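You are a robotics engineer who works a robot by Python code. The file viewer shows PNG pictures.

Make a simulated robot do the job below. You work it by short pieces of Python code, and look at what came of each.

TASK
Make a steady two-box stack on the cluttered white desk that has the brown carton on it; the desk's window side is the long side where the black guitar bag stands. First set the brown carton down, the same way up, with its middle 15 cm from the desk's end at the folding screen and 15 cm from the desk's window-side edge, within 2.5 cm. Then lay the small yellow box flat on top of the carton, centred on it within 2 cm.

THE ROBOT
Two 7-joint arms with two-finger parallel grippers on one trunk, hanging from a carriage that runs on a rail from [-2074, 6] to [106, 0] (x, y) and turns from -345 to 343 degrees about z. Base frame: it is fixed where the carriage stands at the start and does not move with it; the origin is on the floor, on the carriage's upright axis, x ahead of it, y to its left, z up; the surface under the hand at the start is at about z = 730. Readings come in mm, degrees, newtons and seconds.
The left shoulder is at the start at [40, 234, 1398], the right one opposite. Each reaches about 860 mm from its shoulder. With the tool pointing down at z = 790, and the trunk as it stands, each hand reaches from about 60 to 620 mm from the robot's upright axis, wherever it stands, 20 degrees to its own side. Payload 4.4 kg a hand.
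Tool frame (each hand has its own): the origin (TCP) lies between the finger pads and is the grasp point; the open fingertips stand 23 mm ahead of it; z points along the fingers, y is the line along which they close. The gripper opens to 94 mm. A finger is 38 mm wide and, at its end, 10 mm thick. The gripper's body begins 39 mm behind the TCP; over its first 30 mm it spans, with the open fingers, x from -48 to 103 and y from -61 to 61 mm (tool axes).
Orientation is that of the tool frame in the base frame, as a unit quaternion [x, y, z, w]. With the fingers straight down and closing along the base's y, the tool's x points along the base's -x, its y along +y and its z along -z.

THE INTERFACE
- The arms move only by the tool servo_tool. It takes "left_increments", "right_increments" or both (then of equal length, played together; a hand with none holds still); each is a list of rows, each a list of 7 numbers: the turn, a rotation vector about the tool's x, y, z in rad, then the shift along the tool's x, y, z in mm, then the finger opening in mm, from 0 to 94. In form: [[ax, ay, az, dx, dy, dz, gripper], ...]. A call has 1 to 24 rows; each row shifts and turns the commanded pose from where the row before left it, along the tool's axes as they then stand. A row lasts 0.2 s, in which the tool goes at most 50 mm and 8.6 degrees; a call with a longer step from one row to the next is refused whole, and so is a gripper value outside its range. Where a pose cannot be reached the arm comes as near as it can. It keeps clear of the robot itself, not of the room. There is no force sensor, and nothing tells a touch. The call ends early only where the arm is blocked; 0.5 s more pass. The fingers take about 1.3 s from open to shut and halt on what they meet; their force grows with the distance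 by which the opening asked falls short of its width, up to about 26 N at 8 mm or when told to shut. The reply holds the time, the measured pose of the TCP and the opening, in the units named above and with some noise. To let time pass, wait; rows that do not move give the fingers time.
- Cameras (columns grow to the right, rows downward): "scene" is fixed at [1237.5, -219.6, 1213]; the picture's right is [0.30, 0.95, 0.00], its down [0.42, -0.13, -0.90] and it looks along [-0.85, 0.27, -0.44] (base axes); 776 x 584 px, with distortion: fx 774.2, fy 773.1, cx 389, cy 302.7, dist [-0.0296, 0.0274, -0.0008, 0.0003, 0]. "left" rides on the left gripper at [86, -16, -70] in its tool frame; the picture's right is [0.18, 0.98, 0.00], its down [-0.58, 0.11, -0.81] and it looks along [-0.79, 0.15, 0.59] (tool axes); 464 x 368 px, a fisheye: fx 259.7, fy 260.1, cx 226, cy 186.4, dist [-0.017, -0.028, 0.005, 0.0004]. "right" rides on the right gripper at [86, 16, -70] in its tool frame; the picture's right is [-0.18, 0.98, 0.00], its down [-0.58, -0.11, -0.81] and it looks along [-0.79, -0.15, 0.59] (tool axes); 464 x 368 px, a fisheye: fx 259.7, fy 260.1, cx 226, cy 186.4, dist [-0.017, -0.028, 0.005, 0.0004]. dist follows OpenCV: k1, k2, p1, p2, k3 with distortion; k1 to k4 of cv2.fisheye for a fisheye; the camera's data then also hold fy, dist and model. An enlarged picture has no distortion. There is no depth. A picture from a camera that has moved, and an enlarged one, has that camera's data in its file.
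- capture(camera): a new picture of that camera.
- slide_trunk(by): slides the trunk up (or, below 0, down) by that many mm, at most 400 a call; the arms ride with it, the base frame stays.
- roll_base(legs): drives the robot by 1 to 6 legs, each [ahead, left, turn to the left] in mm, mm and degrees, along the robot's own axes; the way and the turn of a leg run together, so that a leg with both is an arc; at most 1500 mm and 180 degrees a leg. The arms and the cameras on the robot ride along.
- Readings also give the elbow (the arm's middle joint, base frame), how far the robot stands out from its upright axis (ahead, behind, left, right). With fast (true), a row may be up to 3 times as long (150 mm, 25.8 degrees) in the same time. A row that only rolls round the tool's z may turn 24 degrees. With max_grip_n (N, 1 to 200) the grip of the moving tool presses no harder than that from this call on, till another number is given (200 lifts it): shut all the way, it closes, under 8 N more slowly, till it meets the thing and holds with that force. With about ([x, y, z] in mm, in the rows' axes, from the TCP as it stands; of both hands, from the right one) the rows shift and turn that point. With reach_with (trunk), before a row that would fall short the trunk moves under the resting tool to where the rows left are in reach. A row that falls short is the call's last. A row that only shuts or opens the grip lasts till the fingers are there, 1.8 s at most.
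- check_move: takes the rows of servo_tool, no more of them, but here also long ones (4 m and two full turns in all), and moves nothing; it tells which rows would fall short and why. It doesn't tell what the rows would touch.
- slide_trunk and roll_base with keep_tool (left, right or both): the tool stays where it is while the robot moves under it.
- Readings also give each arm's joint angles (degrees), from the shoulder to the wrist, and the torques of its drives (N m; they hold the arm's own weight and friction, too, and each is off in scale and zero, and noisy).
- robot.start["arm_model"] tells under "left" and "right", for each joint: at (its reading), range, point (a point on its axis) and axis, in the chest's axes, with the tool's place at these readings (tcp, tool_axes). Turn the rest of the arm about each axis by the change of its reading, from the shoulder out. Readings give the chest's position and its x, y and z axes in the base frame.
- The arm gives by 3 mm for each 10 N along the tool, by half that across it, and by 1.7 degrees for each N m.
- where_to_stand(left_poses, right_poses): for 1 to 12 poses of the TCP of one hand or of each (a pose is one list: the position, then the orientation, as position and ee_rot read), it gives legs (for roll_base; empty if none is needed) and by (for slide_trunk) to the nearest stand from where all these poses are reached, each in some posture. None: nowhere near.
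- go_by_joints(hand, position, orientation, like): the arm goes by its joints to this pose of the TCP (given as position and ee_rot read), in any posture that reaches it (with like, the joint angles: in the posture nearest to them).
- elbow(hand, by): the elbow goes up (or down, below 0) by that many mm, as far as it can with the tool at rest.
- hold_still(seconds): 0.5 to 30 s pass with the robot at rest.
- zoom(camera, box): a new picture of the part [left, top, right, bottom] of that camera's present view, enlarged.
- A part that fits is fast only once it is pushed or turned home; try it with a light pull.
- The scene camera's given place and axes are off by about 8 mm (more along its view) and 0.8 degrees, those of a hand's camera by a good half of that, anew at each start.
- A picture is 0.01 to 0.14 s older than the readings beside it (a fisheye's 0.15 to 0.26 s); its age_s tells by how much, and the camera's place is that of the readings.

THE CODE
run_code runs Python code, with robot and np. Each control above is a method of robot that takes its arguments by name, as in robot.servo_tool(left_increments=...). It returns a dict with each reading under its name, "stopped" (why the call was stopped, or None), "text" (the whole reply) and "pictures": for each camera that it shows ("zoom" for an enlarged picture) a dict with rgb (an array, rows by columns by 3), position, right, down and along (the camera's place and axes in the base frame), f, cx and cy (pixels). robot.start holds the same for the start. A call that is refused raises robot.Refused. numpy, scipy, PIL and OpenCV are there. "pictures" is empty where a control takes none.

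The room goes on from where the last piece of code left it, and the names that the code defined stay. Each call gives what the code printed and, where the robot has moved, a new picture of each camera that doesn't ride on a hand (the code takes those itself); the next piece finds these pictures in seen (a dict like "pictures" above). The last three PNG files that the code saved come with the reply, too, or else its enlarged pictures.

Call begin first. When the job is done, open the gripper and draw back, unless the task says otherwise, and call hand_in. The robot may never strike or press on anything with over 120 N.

Request:
begin()

```text
The code runs in /workdir/runs/start0.
time: 0.0
left_position: [429.1, 128.7, 1051.8]
left_ee_rot: [0.0, 1.0, 0.0, 0.0]
left_opening: 94.2
left_joint angles: [30.6, 24.6, -45.3, 112.2, 41.8, -113.1, 55.2]
left_joint torques: [14.7, 1.89, 5.25, 5.54, 0.12, 0.01, 0.14]
left_elbow: [239.7, 370.1, 1107.3]
right_position: [425.3, -235.1, 1021.4]
right_ee_rot: [0.0, 1.0, 0.0, 0.0]
right_opening: 94.0
right_joint angles: [26.2, 40.4, -43.1, 113.0, 47.7, -101.4, 48.3]
right_joint torques: [14.41, 6.35, 7.25, 3.98, -0.02, -0.05, -0.2]
right_elbow: [189.3, -460.7, 1140.1]
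trunk travel left (down, up): [-535.0, 235.0]
robot x, y, heading: [-0.1, -2.4, -0.2]
stands out: [484.0, 94.0, 448.0, 543.0]
chest position: [-0.4, -0.0, 1397.6]
chest axes: [[1.0, 0.0, 0.0], [0.0, 1.0, 0.0], [0.0, 0.0, 1.0]]
at 0 s; pictures: scene
```

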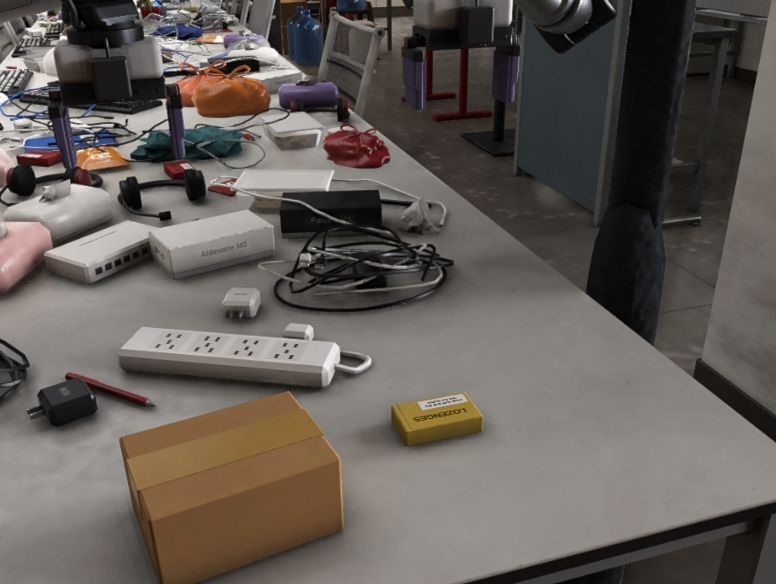

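```python
from PIL import Image
import cv2
print(robot.start.keys())
print(robot.start['arm_model'])
pics={}
for c in ['scene','left','right']:
    r=robot.capture(camera=c)
    p=r['pictures'][c]
    pics[c]=p
    print(c,{k:v for k,v in p.items() if k!='rgb'})
    im=Image.fromarray(p['rgb'])
    im.resize((im.width*2,im.height*2),Image.LANCZOS).save(f'{c}.png')
```

```text
dict_keys(['stopped', 'text', 'time', 'left_position', 'left_ee_rot', 'left_opening', 'left_joint angles', 'left_joint torques', 'left_elbow', 'right_position', 'right_ee_rot', 'right_opening', 'right_joint angles', 'right_joint torques', 'right_elbow', 'trunk travel left (down, up)', 'robot x, y, heading', 'stands out', 'chest position', 'chest axes', 'pictures', 'arm_model'])
{'left': {'at': [30.59, 24.59, -45.32, 112.23, 41.84, -113.06, 55.25], 'range': [[-66.0, 170.0], [-23.0, 147.0], [-147.0, 147.0], [2.0, 144.0], [-164.0, 164.0], [-115.0, 115.0], [-172.0, 172.0]], 'point': [[40.0, 161.4, 0.0], [40.0, 234.3, 0.0], [92.0, 281.1, -87.9], [236.9, 370.0, -289.9], [313.9, 295.6, -270.5], [430.0, 128.3, -183.9], [430.0, 128.3, -238.9]], 'axis': [[0.0, -1.0, 0.0], [0.8608, 0.0, 0.5089], [-0.4628, -0.4162, 0.7827], [-0.4632, -0.6393, -0.6138], [-0.5246, 0.756, -0.3916], [-0.8216, -0.5701, 0.0001], [0.0001, 0.0, 1.0]], 'slides': [False, False, False, False, False, False, False], 'tcp': [430.0, 128.3, -345.9], 'tool_axes': [[-1.0, -0.0001, 0.0001], [-0.0001, 1.0, 0.0], [-0.0001, 0.0, -1.0]]}, 'right': {'at': [26.17, 40.36, -43.14, 113.02, 47.71, -101.42, 48.34], 'range': [[-66.0, 170.0], [-23.0, 147.0], [-147.0, 147.0], [2.0, 144.0], [-164.0, 164.0], [-115.0, 115.0], [-172.0, 172.0]], 'point': [[40.0, -161.4, 0.0], [40.0, -234.4, 0.0], [77.8, -307.1, -76.8], [192.4, -460.6, -258.5], [280.3, -396.5, -258.5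], [424.4, -234.3, -214.7], [424.4, -234.4, -269.7]], 'axis': [[0.0, -1.0, 0.0], [-0.8975, 0.0, -0.441], [0.336, -0.6476, -0.6839], [0.4054, -0.556, 0.7257], [0.6511, 0.7328, 0.1978], [0.7475, -0.6643, 0.0007], [0.0004, -0.0006, -1.0]], 'slides': [False, False, False, False, False, False, False], 'tcp': [424.5, -234.4, -376.7], 'tool_axes': [[-1.0, -0.0005, -0.0004], [-0.0005, 1.0, -0.0006], [0.0004, -0.0006, -1.0]]}}
scene {'position': array([1237.5, -219.6, 1213. ]), 'right': array([0.304 , 0.9527, 0.    ]), 'down': array([ 0.4223, -0.1347, -0.8964]), 'along': array([-0.854 ,  0.2725, -0.4433]), 'f': 774.2, 'cx': 389.0, 'cy': 302.7, 'fy': 773.1, 'dist': array([-0.0296,  0.0274, -0.0008,  0.0003,  0.    ]), 'model': 'radial', 'age_s': 0.095}
left {'position': array([ 343.7,  111.2, 1122. ]), 'right': array([-1.845e-01,  9.828e-01,  1.000e-04]), 'down': array([0.5827, 0.1093, 0.8053]), 'along': array([ 0.7915,  0.1486, -0.5928]), 'f': 259.7, 'cx': 226.0, 'cy': 186.4, 'fy': 260.1, 'dist': array([-0.017 , -0.028 ,  0.005 ,  0.0004]), 'model': 'fisheye', 'age_s': 0.24}
right {'position': array([ 338.6, -217.5, 1092. ]), 'right': array([1.838e-01, 9.830e-01, 3.000e-04]), 'down': array([ 0.5814, -0.109 ,  0.8063]), 'along': array([ 0.7926, -0.148 , -0.5915]), 'f': 259.7, 'cx': 226.0, 'cy': 186.4, 'fy': 260.1, 'dist': array([-0.017 , -0.028 ,  0.005 ,  0.0004]), 'model': 'fisheye', 'age_s': 0.183}
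at 0 s; pictures: scene.png, left.png, right.png
```

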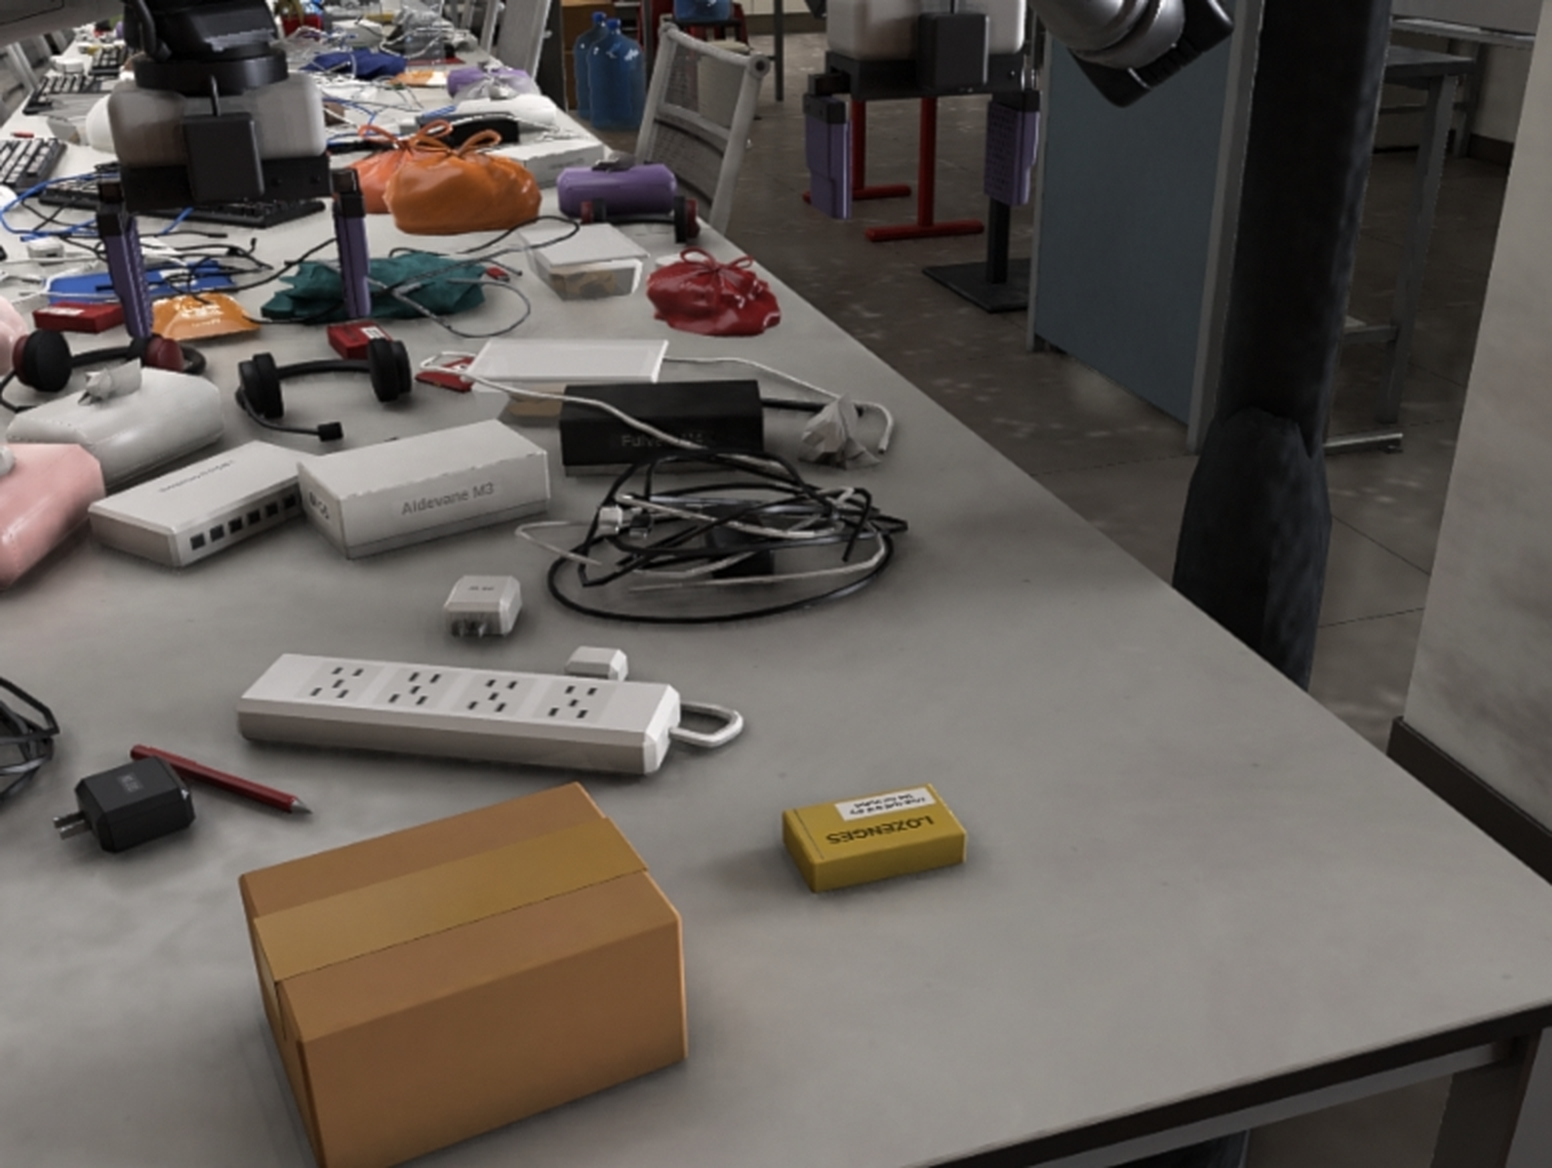

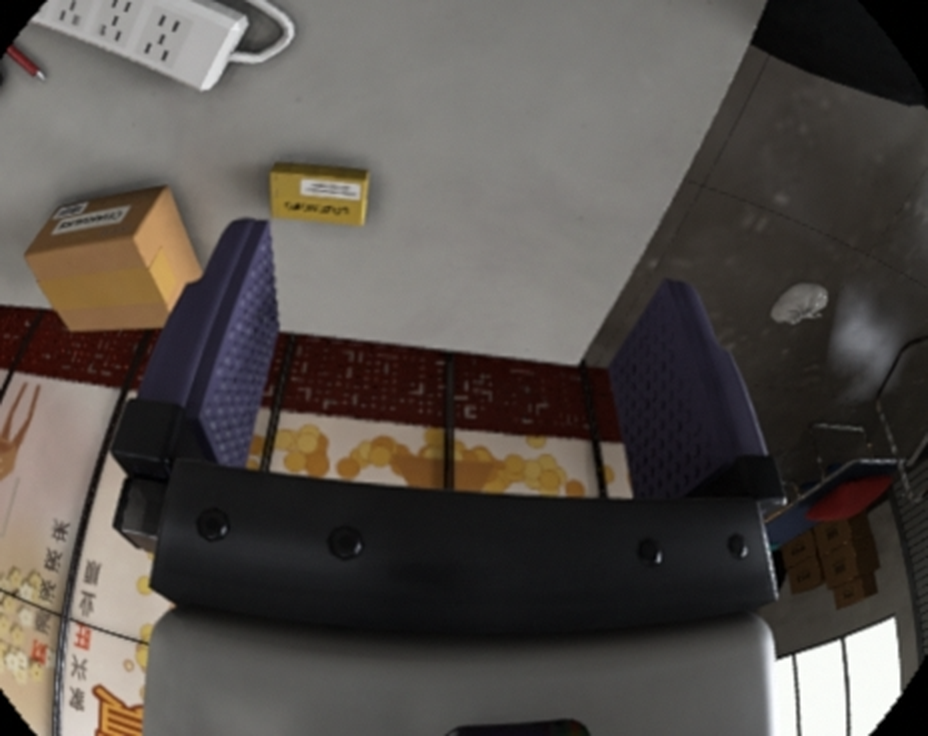

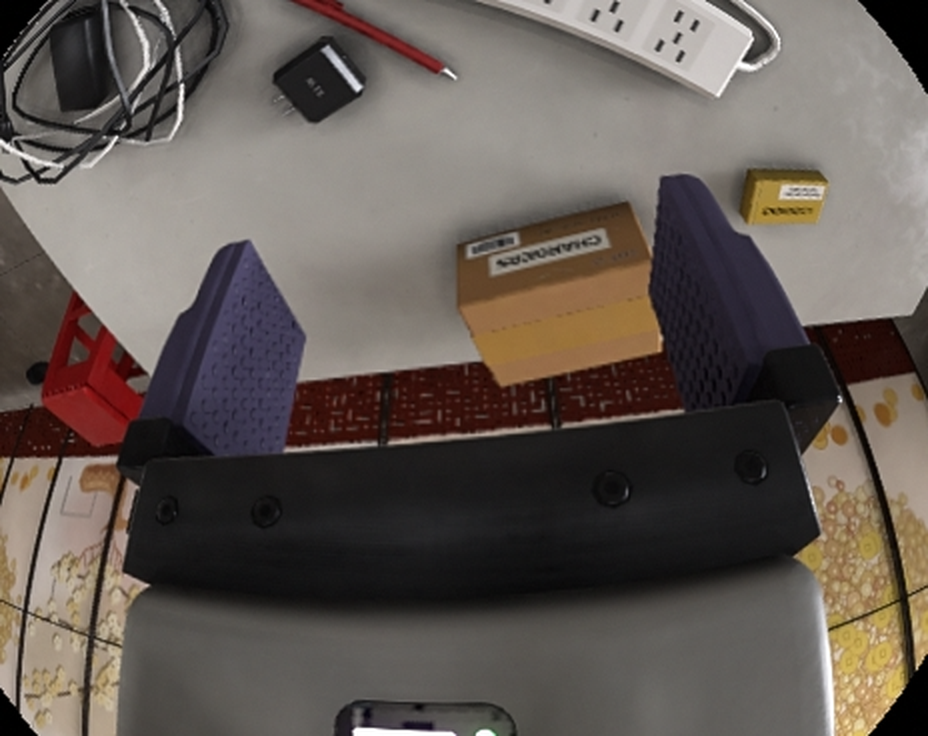

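```python
from scipy.spatial.transform import Rotation as R
from scipy.optimize import least_squares
np.set_printoptions(precision=1,suppress=True,linewidth=160)
def Kof(p): return np.array([[p['f'],0,p['cx']],[0,p.get('fy',p['f']),p['cy']],[0,0,1.]])
def Rof(p): return np.array([p['right'],p['down'],p['along']]).T
def ray(p,uv):
    uv=np.array(uv,float).reshape(-1,1,2)
    m=p.get('model')
    if m=='fisheye': n=cv2.fisheye.undistortPoints(uv,Kof(p),np.array(p['dist'],float))
    elif m=='radial': n=cv2.undistortPoints(uv,Kof(p),np.array(p['dist'],float))
    else: n=cv2.undistortPoints(uv,Kof(p),None)
    n=n.reshape(-1,2); d=np.c_[n,np.ones(len(n))]@Rof(p).T
    return d/np.linalg.norm(d,axis=1,keepdims=True)
def onz(p,uv,z):
    d=ray(p,uv); o=np.array(p['position']); t=(z-o[2])/d[:,2]
    return o+d*t[:,None]
def proj(p,X):
    X=np.array(X,float).reshape(-1,3); c=(X-np.array(p['position']))@Rof(p)
    m=p.get('model')
    if m=='fisheye':
        r=np.hypot(c[:,0],c[:,1]); th=np.arctan2(r,c[:,2]); k=p['dist']
        td=th*(1+k[0]*th**2+k[1]*th**4+k[2]*th**6+k[3]*th**8)
        return np.c_[p['f']*td*c[:,0]/np.maximum(r,1e-9)+p['cx'],p['fy']*td*c[:,1]/np.maximum(r,1e-9)+p['cy']]
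    u,_=cv2.projectPoints(c.reshape(-1,1,3),np.zeros(3),np.zeros(3),Kof(p),np.array(p['dist'],float) if m=='radial' else None)
    return u.reshape(-1,2)
def tri(obs):
    A=np.zeros((3,3));b=np.zeros(3)
    for p,uv in obs:
        d=ray(p,uv)[0];M=np.eye(3)-np.outer(d,d);A+=M;b+=M@np.array(p['position'])
    X=np.linalg.solve(A,b)
    return X,[np.linalg.norm(proj(p,X)[0]-np.array(uv)) for p,uv in obs]
S,L,Rr=pics['scene'],pics['left'],pics['right']
h=lambda *a:(np.array(a)-0.5)/2
print('scene long edge',onz(S,[h(700,230),h(1030,475),h(1390,755),h(1550,882)],730))
print('scene end edge',onz(S,[h(905,1167),h(1550,1000)],730))
print('left edges',onz(L,[h(583,366),h(280,331),h(0,305),h(690,180),h(765,5)],730))
print('right edges',onz(Rr,[h(915,315),h(300,380),h(70,285),h(140,365)],730))
print('carton bottom',onz(S,[h(687,1058)],730),onz(Rr,[h(459,244),h(630,202)],730),onz(L,[h(166,186)],730))
print('carton top', tri([(S,h(240,877)),(Rr,h(470,333))]), tri([(S,h(303,1042)),(Rr,h(503,386)),(L,h(70,330))]), tri([(S,h(578,782)),(L,h(136,236))]))
print('yellow',tri([(S,h(783,812)),(L,h(270,171)),(Rr,h(754,180))]),tri([(S,h(932,785)),(L,h(369,178)),(Rr,h(829,180))]),tri([(S,h(966,833)),(L,h(363,225)),(Rr,h(820,223))]),tri([(S,h(812,864)),(L,h(272,217)),(Rr,h(749,224))]))
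```

```text
scene long edge [[-848.4  331.6  730. ]
 [ 132.7  357.2  730. ]
 [ 606.6  360.8  730. ]
 [ 737.7  360.3  730. ]]
scene end edge [[814.  -30.5 730. ]
 [812.2 293.6 730. ]]
left edges [[ 820.9  370.4  730. ]
 [ 821.6   -8.1  730. ]
 [ 823.5 -475.8  730. ]
 [ 530.5  369.9  730. ]
 [ 338.6  362.1  730. ]]
right edges [[ 807.2  366.4  730. ]
 [ 802.7 -496.2  730. ]
 [ 570.7 -714.4  730. ]
 [ 728.9 -712.6  730. ]]
carton bottom [[725.8 -98.9 730. ]] [[ 632.8 -266.5  730. ]
 [ 606.8 -111.9  730. ]] [[ 620.  -116.9  730. ]]
carton top (array([ 656.1, -268.5,  817.3]), [np.float64(7.806906523806398), np.float64(3.8756002341685396)]) (array([ 757. , -249.4,  807. ]), [np.float64(6.939038682882948), np.float64(3.035787586109608), np.float64(1.6231594029735155)]) (array([ 616.7, -116.9,  809.7]), [np.float64(5.1204816846842895), np.float64(2.5615706863141448)])
yellow (array([580.3,  -3. , 748.5]), [np.float64(3.8776311550800346), np.float64(3.2995736712723955), np.float64(2.410126927177798)]) (array([578.4,  83.2, 748.2]), [np.float64(3.5229056848573355), np.float64(3.492315426681608), np.float64(2.275103014576136)]) (array([627.5,  82.8, 750.8]), [np.float64(5.27588915629716), np.float64(3.1821644181418822), np.float64(2.3640700559553776)]) (array([628.8,  -1.8, 749.7]), [np.float64(5.834278871767904), np.float64(3.2795422186536665), np.float64(2.8880980827675833)])
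at 0 s; pictures: none, as the robot has not moved
```

```python
z1=robot.zoom(camera='scene',box=[100,370,380,584])['pictures']['zoom']
print({k:v for k,v in z1.items() if k!='rgb'},z1['rgb'].shape)
Image.fromarray(z1['rgb']).save('z1.png')
z2=robot.zoom(camera='right',box=[210,80,370,210])['pictures']['zoom']
print({k:v for k,v in z2.items() if k!='rgb'},z2['rgb'].shape)
Image.fromarray(z2['rgb']).save('z2.png')
z3=robot.zoom(camera='left',box=[0,70,130,180])['pictures']['zoom']
print({k:v for k,v in z3.items() if k!='rgb'},z3['rgb'].shape)
Image.fromarray(z3['rgb']).save('z3.png')
```

```text
{'position': array([1237.5, -219.6, 1213. ]), 'right': array([0.3, 1. , 0. ]), 'down': array([ 0.4, -0.1, -0.9]), 'along': array([-0.9,  0.3, -0.4]), 'f': 2087.6, 'cx': 792.4, 'cy': -181.9, 'age_s': 0.095} (584, 776, 3)
{'position': array([ 338.6, -217.5, 1092. ]), 'right': array([0.2, 1. , 0. ]), 'down': array([ 0.6, -0.1,  0.8]), 'along': array([ 0.8, -0.1, -0.6]), 'f': 625.1, 'cx': 40.7, 'cy': 355.7, 'age_s': 0.183} (464, 464, 3)
{'position': array([ 343.7,  111.2, 1122. ]), 'right': array([-0.2,  1. ,  0. ]), 'down': array([0.6, 0.1, 0.8]), 'along': array([ 0.8,  0.1, -0.6]), 'f': 435.9, 'cx': 633.2, 'cy': 400.3, 'age_s': 0.24} (464, 464, 3)
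at 0 s; pictures: z1.png, z2.png, z3.png
```

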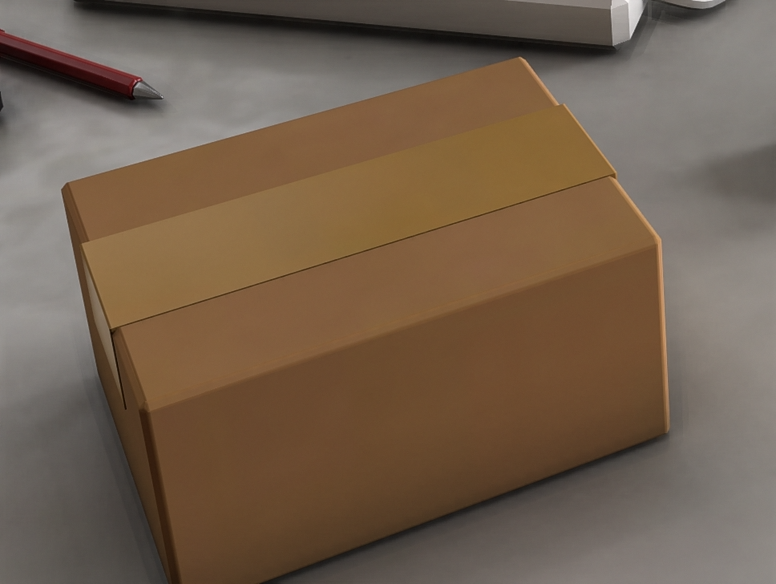

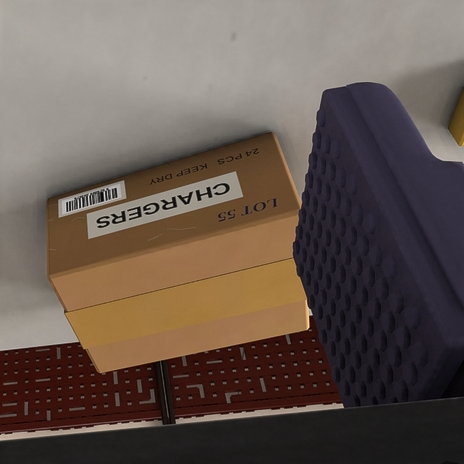

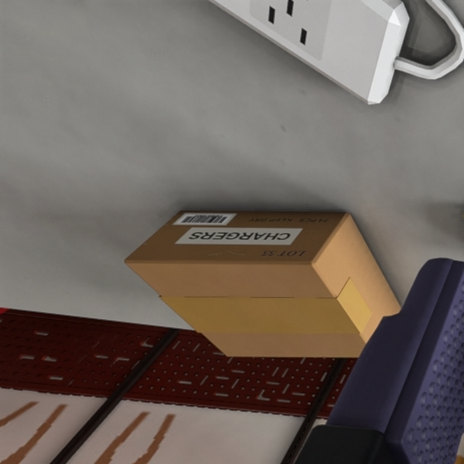

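```python
def boxpts(q,z0=730):
    x,y,yaw,l,w,hh=q
    u=np.array([np.cos(yaw),np.sin(yaw),0]);v=np.array([-np.sin(yaw),np.cos(yaw),0]);c=np.array([x,y,z0])
    d={}
    for n,(a,b) in dict(A=(-1,-1),B=(-1,1),C=(1,1),D=(1,-1)).items():
        d[n+'b']=c+a*w/2*u+b*l/2*v; d[n+'t']=d[n+'b']+[0,0,hh]
    return d
def fitbox(obs,q0,z0=730):
    def f(q):
        d=boxpts(q,z0); return np.concatenate([proj(p,d[k])[0]-np.array(uv) for p,o in obs for k,uv in o.items()])
    s=least_squares(f,q0); q=s.x.copy(); q[2]=np.degrees(q[2]); return q,np.sqrt(np.mean(s.fun**2))
o1=(z1,dict(At=(63,185),Bt=(523,56),Ct=(662,240),Dt=(146,410),Cb=(670,433)))
o2=(z2,dict(Ab=(48,198),Bb=(273,131),At=(48,276),Dt=(100,374),Ct=(310,329)))
o3=(z3,dict(Ab=(180,211),Bb=(349,211),At=(124,261),Bt=(310,264),Dt=(228,357)))
for o in ([o1],[o2],[o3],[o2,o3]): print(fitbox(o,[675,-185,0.2,155,105,80]))
```

```text
(array([ 683.6, -187.6,   10.6,  158.7,  118.1,   78.1]), np.float64(0.809454804383069))
(array([ 679. , -179.1,   10.2,  158.2,  119.8,   77.6]), np.float64(0.4729864152634626))
(array([ 691.5, -182. ,   10.1,  158. ,  119.7,   79.4]), np.float64(0.8547987914950601))
(array([ 683.3, -178.6,   10.4,  158.4,  116.7,   78.5]), np.float64(4.3791590195376555))
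at 0 s; pictures: none, as the robot has not moved
```

```python
from scipy.spatial.transform import Slerp
state={}
def upd(r):
    state.update({k:v for k,v in r.items() if k!='pictures'}); return r
upd(robot.start)
def pose(hand): return np.array(state[hand+'_position'],float),R.from_quat(state[hand+'_ee_rot'])
def show(r=None,tq=False):
    s=state
    print('t',s['time'],'stopped',s['stopped'],'base',s['robot x, y, heading'],'chest',s['chest position'])
    for hnd in ('left','right'):
        print(' ',hnd,s[hnd+'_position'],np.round(s[hnd+'_ee_rot'],3).tolist(),'open',s[hnd+'_opening'],'elbow',s[hnd+'_elbow'],'q',s[hnd+'_joint angles'], ('tq',s[hnd+'_joint torques']) if tq else '')
def rows_between(p0,r0,p1,r1,n,g):
    sl=Slerp([0,1],R.concatenate([r0,r1])); rows=[]; pp,rr=p0,r0
    for i in range(1,n+1):
        t=i/n; pn=p0+(p1-p0)*t; rn=sl(t)
        rows.append([*map(float,(rr.inv()*rn).as_rotvec()),*map(float,rr.inv().apply(pn-pp)),float(g)]); pp,rr=pn,rn
    return rows
grip={'left':94,'right':94}
def plan(targets,step=30,astep=6,n=None,start=None):
    st={hd:(start[hd] if start else pose(hd)) for hd in targets}
    if n is None:
        n=1
        for hd,(p,r) in targets.items():
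            n=max(n,int(np.ceil(np.linalg.norm(np.array(p)-st[hd][0])/step)),int(np.ceil(np.degrees((st[hd][1].inv()*r).magnitude())/astep)))
    return {hd+'_increments':rows_between(*st[hd],np.array(p,float),r,n,grip[hd]) for hd,(p,r) in targets.items()}
def run(pl,**kw):
    n=len(next(iter(pl.values())))
    for i in range(0,n,24):
        r=upd(robot.servo_tool(**{k:v[i:i+24] for k,v in pl.items()},**kw))
        if r['stopped']: print('STOPPED',r['stopped']); break
    return r
DOWN=R.from_quat([0,1,0,0])
def Rz(d): return R.from_euler('z',d,degrees=True)
def ori(yaw,tilt=0): return Rz(yaw)*DOWN*R.from_euler('y',-tilt,degrees=True)   # tilt>0: fingers lean toward tool -x
def hold_poses(c,yaw,gap,zc,tilt=20,Lh=79):
    # contact corner of the fingertips (tool [-19,0,23]) at gap mm from the end faces
    v=Rz(yaw).apply([0,1,0]); out={}
    for hd,s in (('left',1),('right',-1)):
        r=ori(yaw-90*s,tilt); cp=np.array([c[0],c[1],zc])+s*(Lh+gap)*v
        out[hd]=(cp-r.apply([-19,0,23]),r)
    return out
a=hold_poses((683,-183),10.3,0,775); b=hold_poses((665,215),0,0,775)
for t in (a,b):
    for hd in t: print(hd,t[hd][0],t[hd][1].as_matrix().T.round(2).tolist())
fl=lambda pr:[*map(float,pr[0]),*map(float,pr[1].as_quat())]
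for ts in ([a],[b],[a,b]):
    r=robot.where_to_stand(left_poses=[fl(t['left']) for t in ts],right_poses=[fl(t['right']) for t in ts]); print(r['text'])
print('bag rays',ray(S,[(650,100),(630,260)]),ray(L,[(420,30),(380,20)]))
```

```text
left [664.3 -80.  790.1] [[-0.17, 0.92, -0.34], [0.98, 0.18, -0.0], [0.06, -0.34, -0.94]]
right [ 701.7 -286.   790.1] [[0.17, -0.92, -0.34], [-0.98, -0.18, 0.0], [-0.06, 0.34, -0.94]]
left [665.  319.7 790.1] [[-0.0, 0.94, -0.34], [1.0, 0.0, 0.0], [0.0, -0.34, -0.94]]
right [665.  110.3 790.1] [[-0.0, -0.94, -0.34], [-1.0, 0.0, -0.0], [0.0, 0.34, -0.94]]
legs: [[103.0, -0.3, 0.0]]
by: -400.0
legs: [[103.0, -0.3, 0.0]]
by: -400.0
legs: [[103.0, -0.3, 0.0]]
by: -400.0
bag rays [[-0.8  0.6 -0.2]
 [-0.7  0.6 -0.4]] [[ 0.   0.7 -0.7]
 [ 0.1  0.6 -0.8]]
at 0 s; pictures: scene
```

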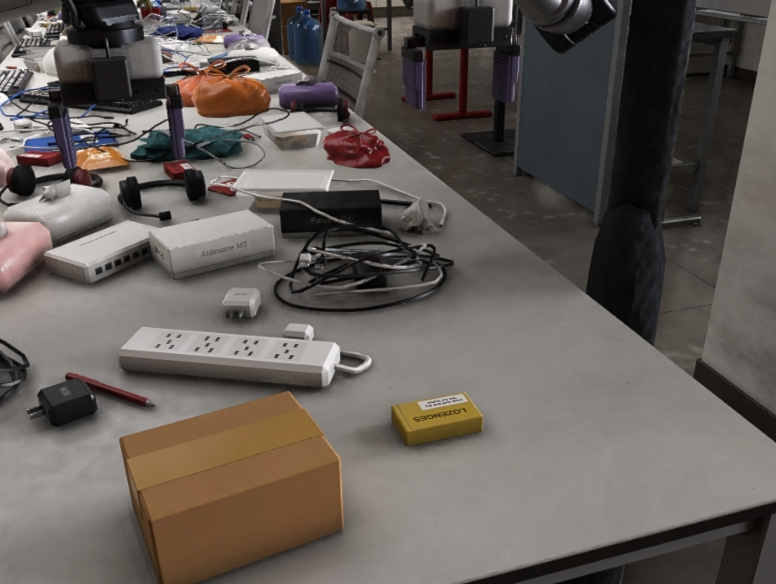

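```python
pl=plan({'right':((430,-235,1030),ori(90,20))},astep=8)
print(robot.check_move(**pl)['text'])
r=run(pl); show()
def cap(c,name=None,sc=2):
    p=robot.capture(camera=c)['pictures'][c]
    if name:
        im=Image.fromarray(p['rgb']); im.resize((im.width*sc,im.height*sc),Image.LANCZOS).save(name+'.png')
    return p
def zm(c,box,name=None,sc=1):
    p=robot.zoom(camera=c,box=[int(b) for b in box])['pictures']['zoom']
    if name:
        im=Image.fromarray(p['rgb']); im.resize((im.width*sc,im.height*sc),Image.LANCZOS).save(name+'.png')
    return p
r2=cap('right','r2')
```

```text
every row is in reach
t 2.8 stopped None base [-0.1, -2.4, -0.2] chest [-0.3, -0.0, 1397.6]
  left [429.2, 128.7, 1051.9] [0.0, 1.0, 0.0, 0.0] open 94.2 elbow [239.7, 370.1, 1107.3] q [30.6, 24.6, -45.3, 112.2, 41.8, -113.1, 55.2] 
  right [429.1, -232.9, 1029.6] [0.697, -0.696, -0.123, -0.122] open 94.0 elbow [188.3, -510.5, 1188.3] q [31.1, 51.0, -50.1, 111.3, 69.4, -77.2, -44.4]
at 3 s; pictures: scene, r2.png
```

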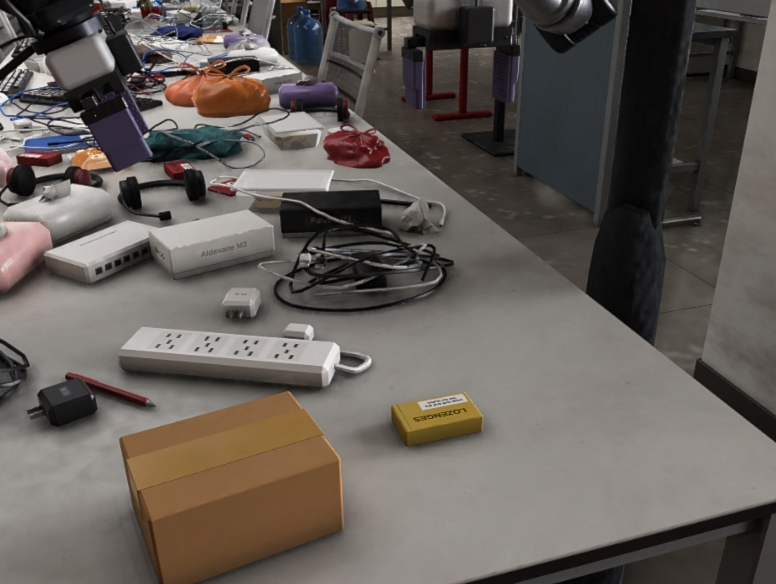

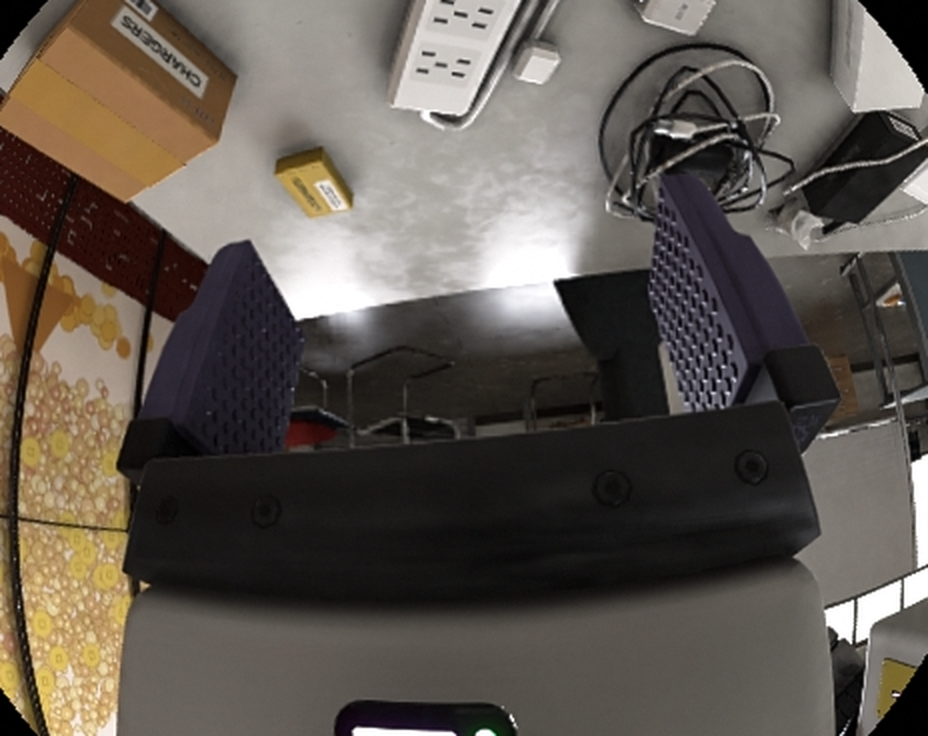

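```python
np.set_printoptions(precision=2,suppress=True,linewidth=160)
def ony(p,uv,y):
    d=ray(p,uv); o=np.array(p['position']); t=(y-o[1])/d[:,1]
    return o+d*t[:,None]
for y in (450,500,550,600):
    print(y,'scene',ony(S,[(612,200),(668,200),(628,5),(697,5),(590,280),(660,280)],y).round(0).tolist())
    print('   r2',ony(r2,[h(555,281),h(598,358),h(606,415),h(660,345),h(668,410)],y).round(0).tolist())
    print('   L',ony(L,[h(755,45),h(830,80),h(910,103)],y).round(0).tolist())
print(tri([(r2,h(555,281)),(L,h(910,103))]))
zf=zm('scene',[20,0,200,180],'zf')
zg=zm('scene',[380,0,640,140],'zg')
```

```text
450 scene [[264.0, 450.0, 829.0], [393.0, 450.0, 871.0], [241.0, 450.0, 1109.0], [388.0, 450.0, 1122.0], [232.0, 450.0, 680.0], [405.0, 450.0, 756.0]]
   r2 [[351.0, 450.0, 692.0], [300.0, 450.0, 833.0], [300.0, 450.0, 925.0], [195.0, 450.0, 823.0], [200.0, 450.0, 929.0]]
   L [[390.0, 450.0, 606.0], [369.0, 450.0, 742.0], [333.0, 450.0, 838.0]]
500 scene [[191.0, 500.0, 801.0], [330.0, 500.0, 846.0], [166.0, 500.0, 1101.0], [324.0, 500.0, 1115.0], [157.0, 500.0, 641.0], [343.0, 500.0, 722.0]]
   r2 [[347.0, 500.0, 668.0], [293.0, 500.0, 818.0], [293.0, 500.0, 916.0], [181.0, 500.0, 807.0], [186.0, 500.0, 920.0]]
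   L [[397.0, 500.0, 530.0], [372.0, 500.0, 686.0], [332.0, 500.0, 796.0]]
550 scene [[118.0, 550.0, 772.0], [267.0, 550.0, 820.0], [92.0, 550.0, 1093.0], [261.0, 550.0, 1108.0], [82.0, 550.0, 601.0], [280.0, 550.0, 688.0]]
   r2 [[343.0, 550.0, 644.0], [286.0, 550.0, 803.0], [286.0, 550.0, 907.0], [167.0, 550.0, 792.0], [173.0, 550.0, 912.0]]
   L [[404.0, 550.0, 454.0], [376.0, 550.0, 629.0], [330.0, 550.0, 754.0]]
600 scene [[45.0, 600.0, 743.0], [204.0, 600.0, 795.0], [17.0, 600.0, 1085.0], [197.0, 600.0, 1101.0], [6.0, 600.0, 561.0], [218.0, 600.0, 654.0]]
   r2 [[339.0, 600.0, 620.0], [279.0, 600.0, 788.0], [279.0, 600.0, 898.0], [153.0, 600.0, 776.0], [159.0, 600.0, 903.0]]
   L [[410.0, 600.0, 378.0], [380.0, 600.0, 573.0], [329.0, 600.0, 713.0]]
(array([319.67, 855.1 , 498.67]), [np.float64(0.2087062280786091), np.float64(0.30460899118342544)])
at 3 s; pictures: zf.png, zg.png
```

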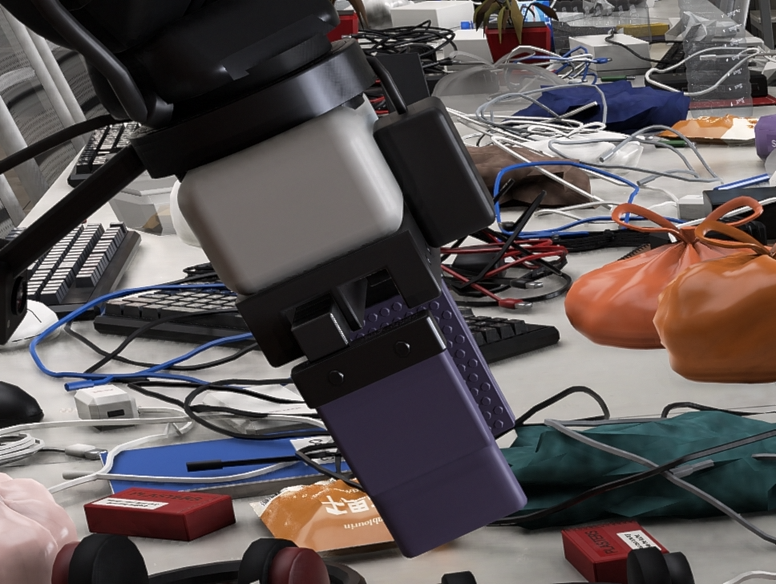

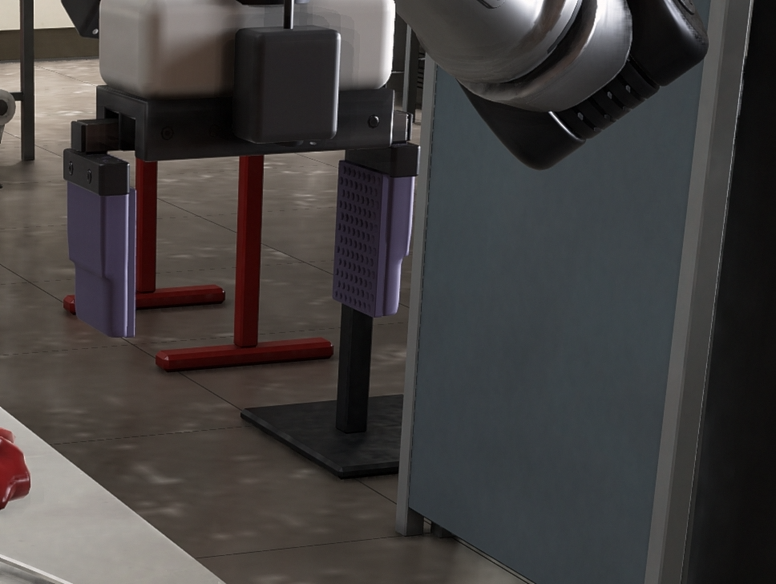

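```python
AM=robot.start['arm_model']
def fk(hand,q,chest=(0,0,1397.6),head=0):
    m=AM[hand]; Rm=np.eye(3); t=np.zeros(3); pts=[]
    for i in range(7):
        pts.append(Rm@np.array(m['point'][i])+t)
        ax=np.array(m['axis'][i]); ax=ax/np.linalg.norm(ax); Ri=R.from_rotvec(ax*np.radians(q[i]-m['at'][i])).as_matrix(); p=np.array(m['point'][i])
        t=t+Rm@(p-Ri@p); Rm=Rm@Ri
    H=Rz(head).as_matrix(); c=np.array(chest)
    return H@(Rm@np.array(m['tcp'])+t)+c, R.from_matrix(H@Rm@np.array(m['tool_axes']).T), np.array(pts)@H.T+c
print(fk('right',state['right_joint angles'])[0],fk('right',state['right_joint angles'])[1].as_quat(),fk('right',state['right_joint angles'])[2][3])
def ik(hand,p,r,q0,chest,head,w=0.02):
    rg=np.array(AM[hand]['range'])
    def f(q):
        pp,rr,_=fk(hand,q,chest,head); return np.r_[pp-p,(r.inv()*rr).as_rotvec()*300,w*(q-q0)]
    s=least_squares(f,np.clip(q0,rg[:,0]+2.1,rg[:,1]-2.1),bounds=(rg[:,0]+2,rg[:,1]-2))
    return s.x,np.linalg.norm(s.fun[:6]),fk(hand,s.x,chest,head)[2][3]
q0={'left':np.array([35,30,-45,90,60,-80,-40.]),'right':np.array([35,30,-45,90,60,-80,-40.])}
for cz in (1300,1250,1200):
  for nm,t,hd in (('a',a,0),('a',a,-15),('b',b,0),('b',b,10)):
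    for hn in ('left','right'):
        q,e,el=ik(hn,*t[hn],q0[hn],(103,0,cz),hd); print(cz,nm,hd,hn,q.round(0),round(e,1),el.round(0))
```

```text
[ 428.66 -233.66 1029.61] [ 0.7  -0.7  -0.12 -0.12] [ 188.5  -510.32 1190.17]
1300 a 0 left [ 43.  -7. -56.  42.  47. -61. -44.] 0.0 [ 409.  166. 1044.]
1300 a 0 right [ 45.  22. -45.  39.  67. -74. -99.] 0.0 [ 408. -356. 1064.]
1300 a -15 left [ 35.  13. -50.  65.  45. -65. -31.] 0.0 [ 441.  213. 1010.]
1300 a -15 right [  57.   -1.  -48.   10.   63.  -69. -113.] 26.6 [ 404. -290. 1115.]
1300 b 0 left [ 36.  31. -43.  56.  68. -72. -85.] 0.0 [ 358.  412. 1048.]
1300 b 0 right [ 48. -15. -56.  27.  52. -59. -60.] 0.0 [ 419. -116. 1075.]
1300 b 10 left [ 46.  17. -47.  39.  65. -73. -93.] 0.0 [ 361.  370. 1062.]
1300 b 10 right [ 42.   2. -55.  50.  50. -64. -47.] 0.0 [ 441. -165. 1033.]
1250 a 0 left [ 44.  -3. -56.  55.  46. -69. -37.] 0.0 [414. 191. 994.]
1250 a 0 right [ 44.  28. -45.  53.  68. -80. -91.] 0.0 [ 398. -388. 1021.]
1250 a -15 left [ 37.  15. -49.  74.  45. -72. -27.] 0.0 [449. 228. 967.]
1250 a -15 right [  61.   -2.  -47.   10.   62.  -74. -112.] 5.9 [ 415. -292. 1086.]
1250 b 0 left [ 37.  36. -42.  66.  69. -77. -79.] 0.0 [ 351.  436. 1010.]
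1250 b 0 right [ 47.  -8. -57.  45.  50. -68. -50.] 0.0 [ 424. -154. 1013.]
1250 b 10 left [ 46.  22. -47.  52.  66. -78. -85.] 0.0 [ 348.  400. 1017.]
1250 b 10 right [ 43.   5. -54.  61.  49. -71. -41.] 0.0 [ 449. -186.  987.]
1200 a 0 left [ 46.  -1. -56.  63.  47. -76. -33.] 0.0 [423. 205. 951.]
1200 a 0 right [ 45.  31. -44.  62.  69. -85. -85.] 0.0 [ 395. -409.  982.]
1200 a -15 left [ 38.  17. -49.  81.  46. -79. -23.] 0.0 [460. 237. 927.]
1200 a -15 right [ 58.   6. -50.  33.  64. -83. -99.] 0.0 [ 394. -340. 1019.]
1200 b 0 left [ 38.  39. -41.  74.  70. -82. -74.] 0.0 [349. 453. 975.]
1200 b 0 right [ 49.  -5. -57.  55.  50. -75. -44.] 0.0 [ 432. -173.  968.]
1200 b 10 left [ 47.  25. -47.  61.  67. -84. -79.] 0.0 [343. 421. 978.]
1200 b 10 right [ 44.   7. -53.  69.  50. -78. -37.] 0.0 [ 459. -199.  946.]
at 3 s; pictures: none, as the robot has not moved
```

```python
z4=zm('right',[0,0,140,120],'z4')
r=upd(robot.roll_base(legs=[[103,0,0]])); show()
r=upd(robot.slide_trunk(by=-120)); show()
l3=cap('left','l3'); r3=cap('right','r3')
```

```text
t 4.3 stopped None base [102.8, -1.7, 0.1] chest [100.2, 0.6, 1398.4]
  left [531.6, 129.1, 1052.9] [0.0, 1.0, 0.0, 0.0] open 94.2 elbow [337.9, 367.9, 1108.0] q [30.6, 24.6, -45.3, 112.2, 41.8, -113.1, 55.2] 
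  right [530.3, -232.9, 1030.8] [-0.696, 0.697, 0.123, 0.122] open 94.0 elbow [290.2, -510.0, 1194.0] q [31.1, 51.0, -50.1, 111.3, 69.3, -77.2, -44.1] 
t 6.3 stopped None base [103.3, -1.6, 0.1] chest [100.8, -0.8, 1278.9]
  left [530.2, 128.4, 933.0] [0.0, 1.0, 0.0, 0.0] open 94.2 elbow [338.2, 367.4, 987.7] q [30.6, 24.5, -45.3, 112.1, 41.8, -113.0, 55.2] 
  right [529.8, -233.3, 910.1] [-0.696, 0.697, 0.123, 0.122] open 94.0 elbow [288.8, -510.5, 1072.0] q [31.1, 51.0, -50.0, 111.3, 69.3, -77.2, -44.2]
at 6 s; pictures: scene, z4.png, l3.png, r3.png
```

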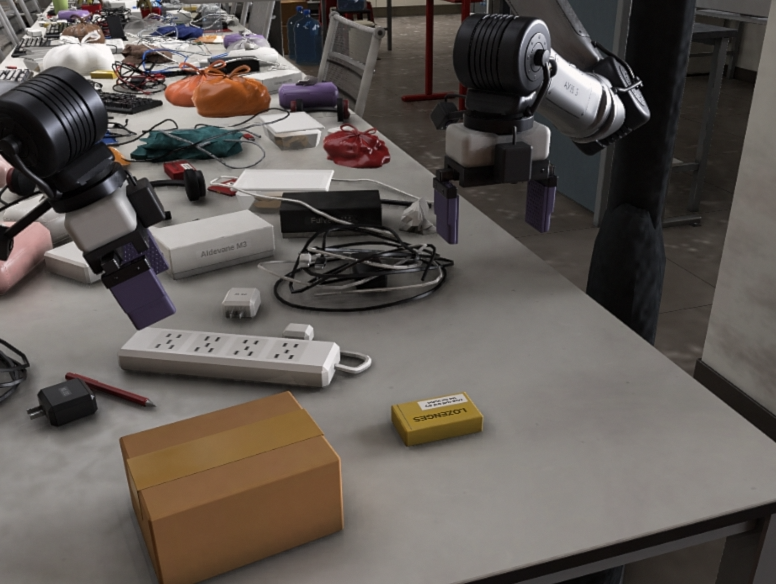

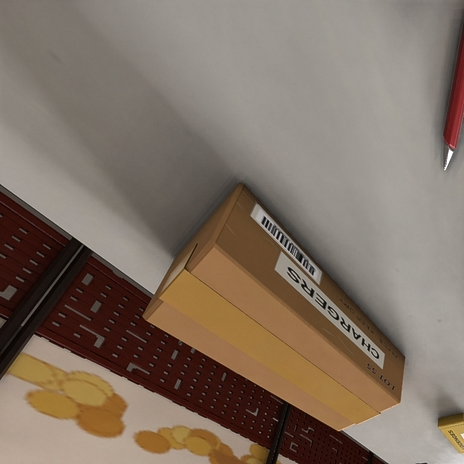

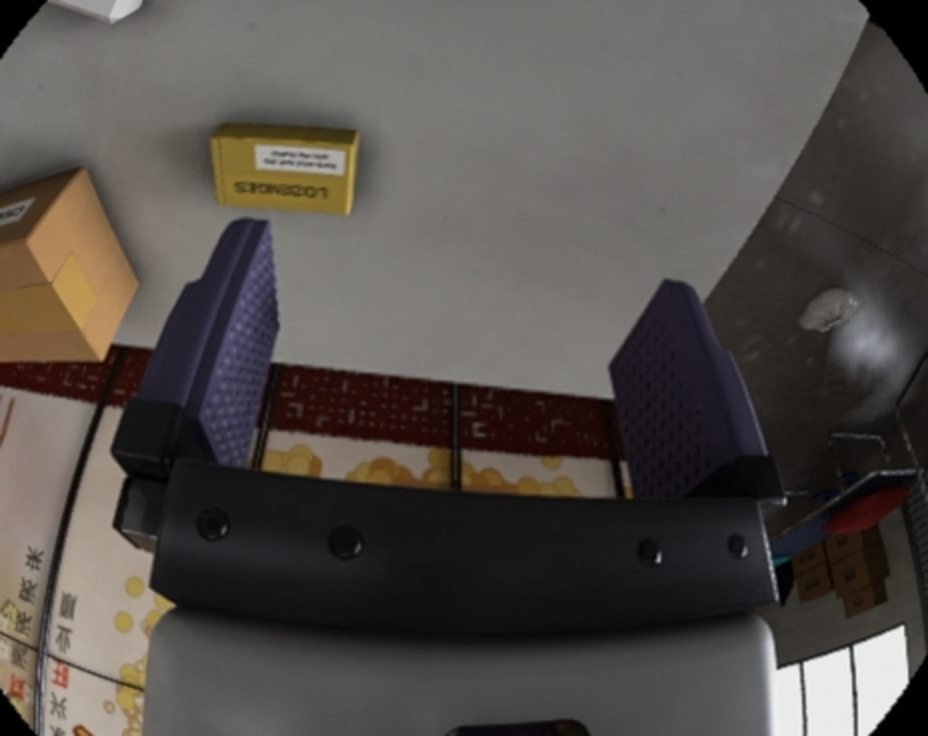

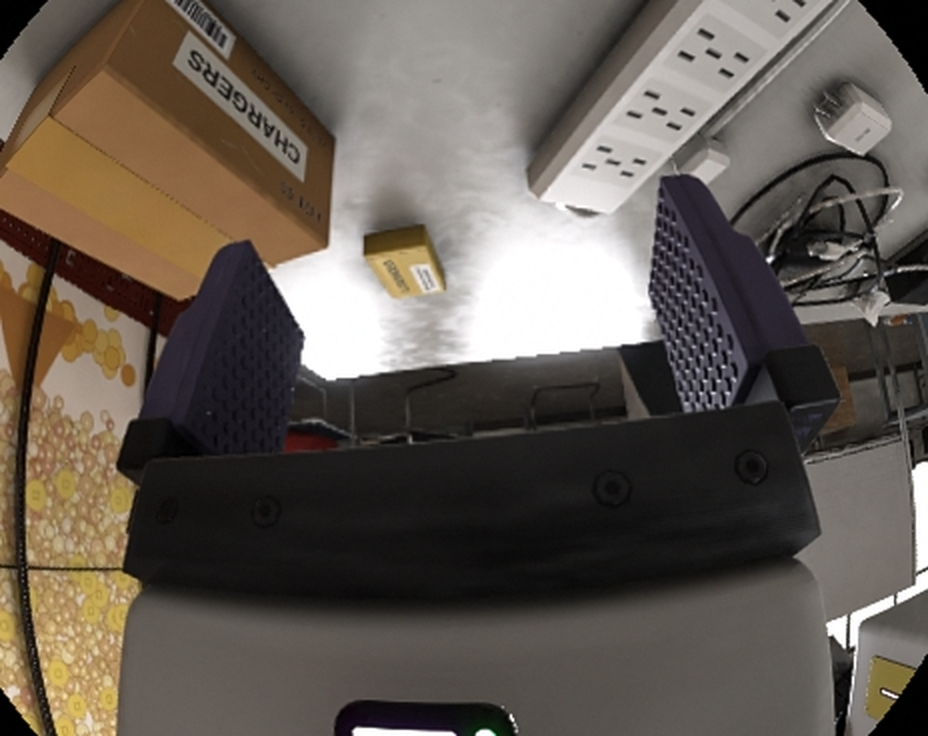

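```python
z5=zm('left',[0,70,90,190],'z5')
z6=zm('left',[95,45,195,125],'z6')
pl=plan({'left':((660,190,920),ori(0,-12))},step=25)
print(robot.check_move(**pl)['text'])
r=run(pl); show()
l4=cap('left','l4')
```

```text
every row is in reach
t 8.0 stopped None base [103.2, -1.6, 0.1] chest [100.6, -0.7, 1278.5]
  left [662.4, 190.1, 919.1] [0.001, 0.994, -0.001, -0.106] open 94.2 elbow [423.1, 375.2, 1072.4] q [51.2, 25.4, -55.5, 75.6, 60.5, -103.6, 39.1] 
  right [530.2, -233.6, 910.9] [-0.696, 0.697, 0.123, 0.122] open 94.0 elbow [288.8, -510.5, 1072.0] q [31.1, 51.0, -50.1, 111.3, 69.3, -77.2, -44.1]
at 8 s; pictures: scene, z5.png, z6.png, l4.png
```

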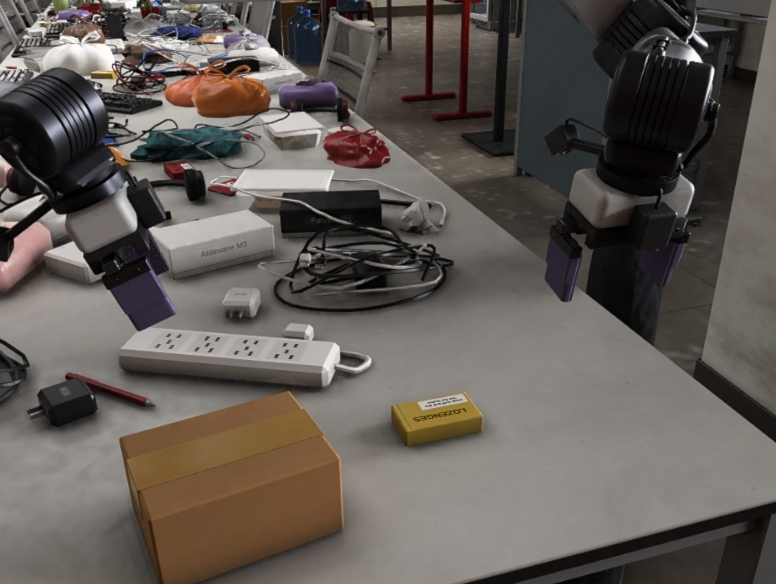

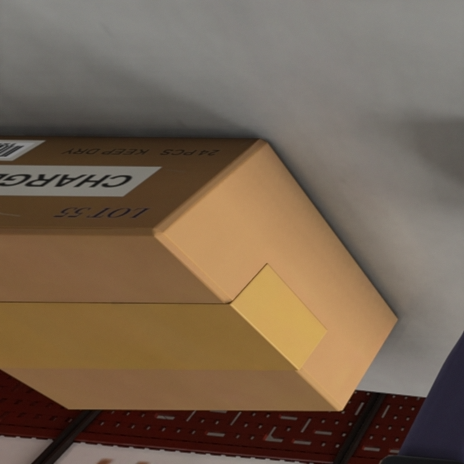

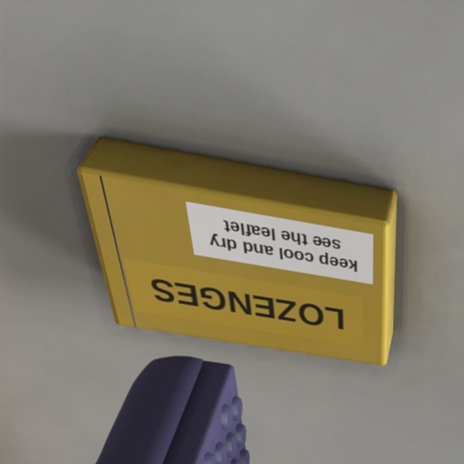

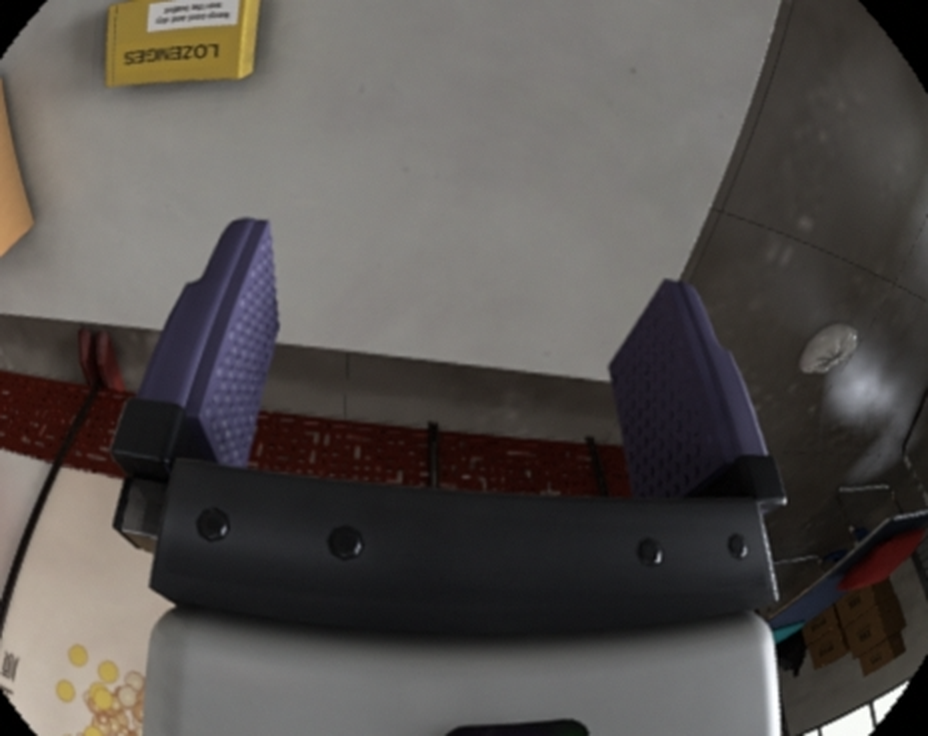

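```python
e_l4_end=[h(0,313),h(160,329),h(280,343),h(440,361),h(608,381)]; e_l4_side=[h(780,0),h(750,110),h(715,205),h(683,277)]
print(onz(l4,e_l4_end,730)); print(onz(l4,e_l4_side,730))
z7=zm('left',[0,0,140,130],'z7')
grip['left']=60; grip['right']=60
hv=hold_poses((683,-183),10.3,45,890)
pl=plan({'left':((660,60,920),ori(-10,5))},step=25); r=run(pl); show()
pl=plan(hv,step=20,astep=6)
print(robot.check_move(**pl)['text'])
r=run(pl); show()
l5=cap('left','l5'); r5=cap('right','r5')
```

```text
[[ 821.07 -167.66  730.  ]
 [ 821.02    9.27  730.  ]
 [ 822.09  103.24  730.  ]
 [ 822.2   215.95  730.  ]
 [ 822.62  344.69  730.  ]]
[[520.15 362.51 730.  ]
 [600.   364.39 730.  ]
 [668.27 365.07 730.  ]
 [724.23 364.59 730.  ]]
t 9.6 stopped None base [103.2, -1.6, 0.1] chest [100.5, -0.1, 1277.9]
  left [656.7, 58.6, 920.5] [0.086, 0.995, -0.001, 0.044] open 59.8 elbow [433.7, 311.4, 1057.0] q [51.2, 16.3, -62.5, 83.2, 47.4, -94.1, 44.8] 
  right [530.2, -233.6, 910.9] [-0.696, 0.697, 0.123, 0.122] open 94.0 elbow [285.9, -509.0, 1070.3] q [31.1, 51.0, -50.0, 111.4, 69.3, -77.3, -44.1] 
every row is in reach
t 12.5 stopped None base [103.2, -1.6, 0.1] chest [100.3, 0.0, 1277.8]
  left [658.5, -34.2, 905.1] [0.632, 0.755, -0.112, 0.136] open 59.8 elbow [451.0, 280.1, 1069.6] q [54.4, 11.6, -70.0, 75.3, 61.5, -72.4, -23.9] 
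  right [709.0, -330.1, 905.1] [0.756, -0.631, -0.133, -0.112] open 59.7 elbow [396.0, -437.4, 1095.5] q [51.1, 36.7, -50.3, 60.6, 77.3, -85.1, -87.7]
at 13 s; pictures: scene, z7.png, l5.png, r5.png
```

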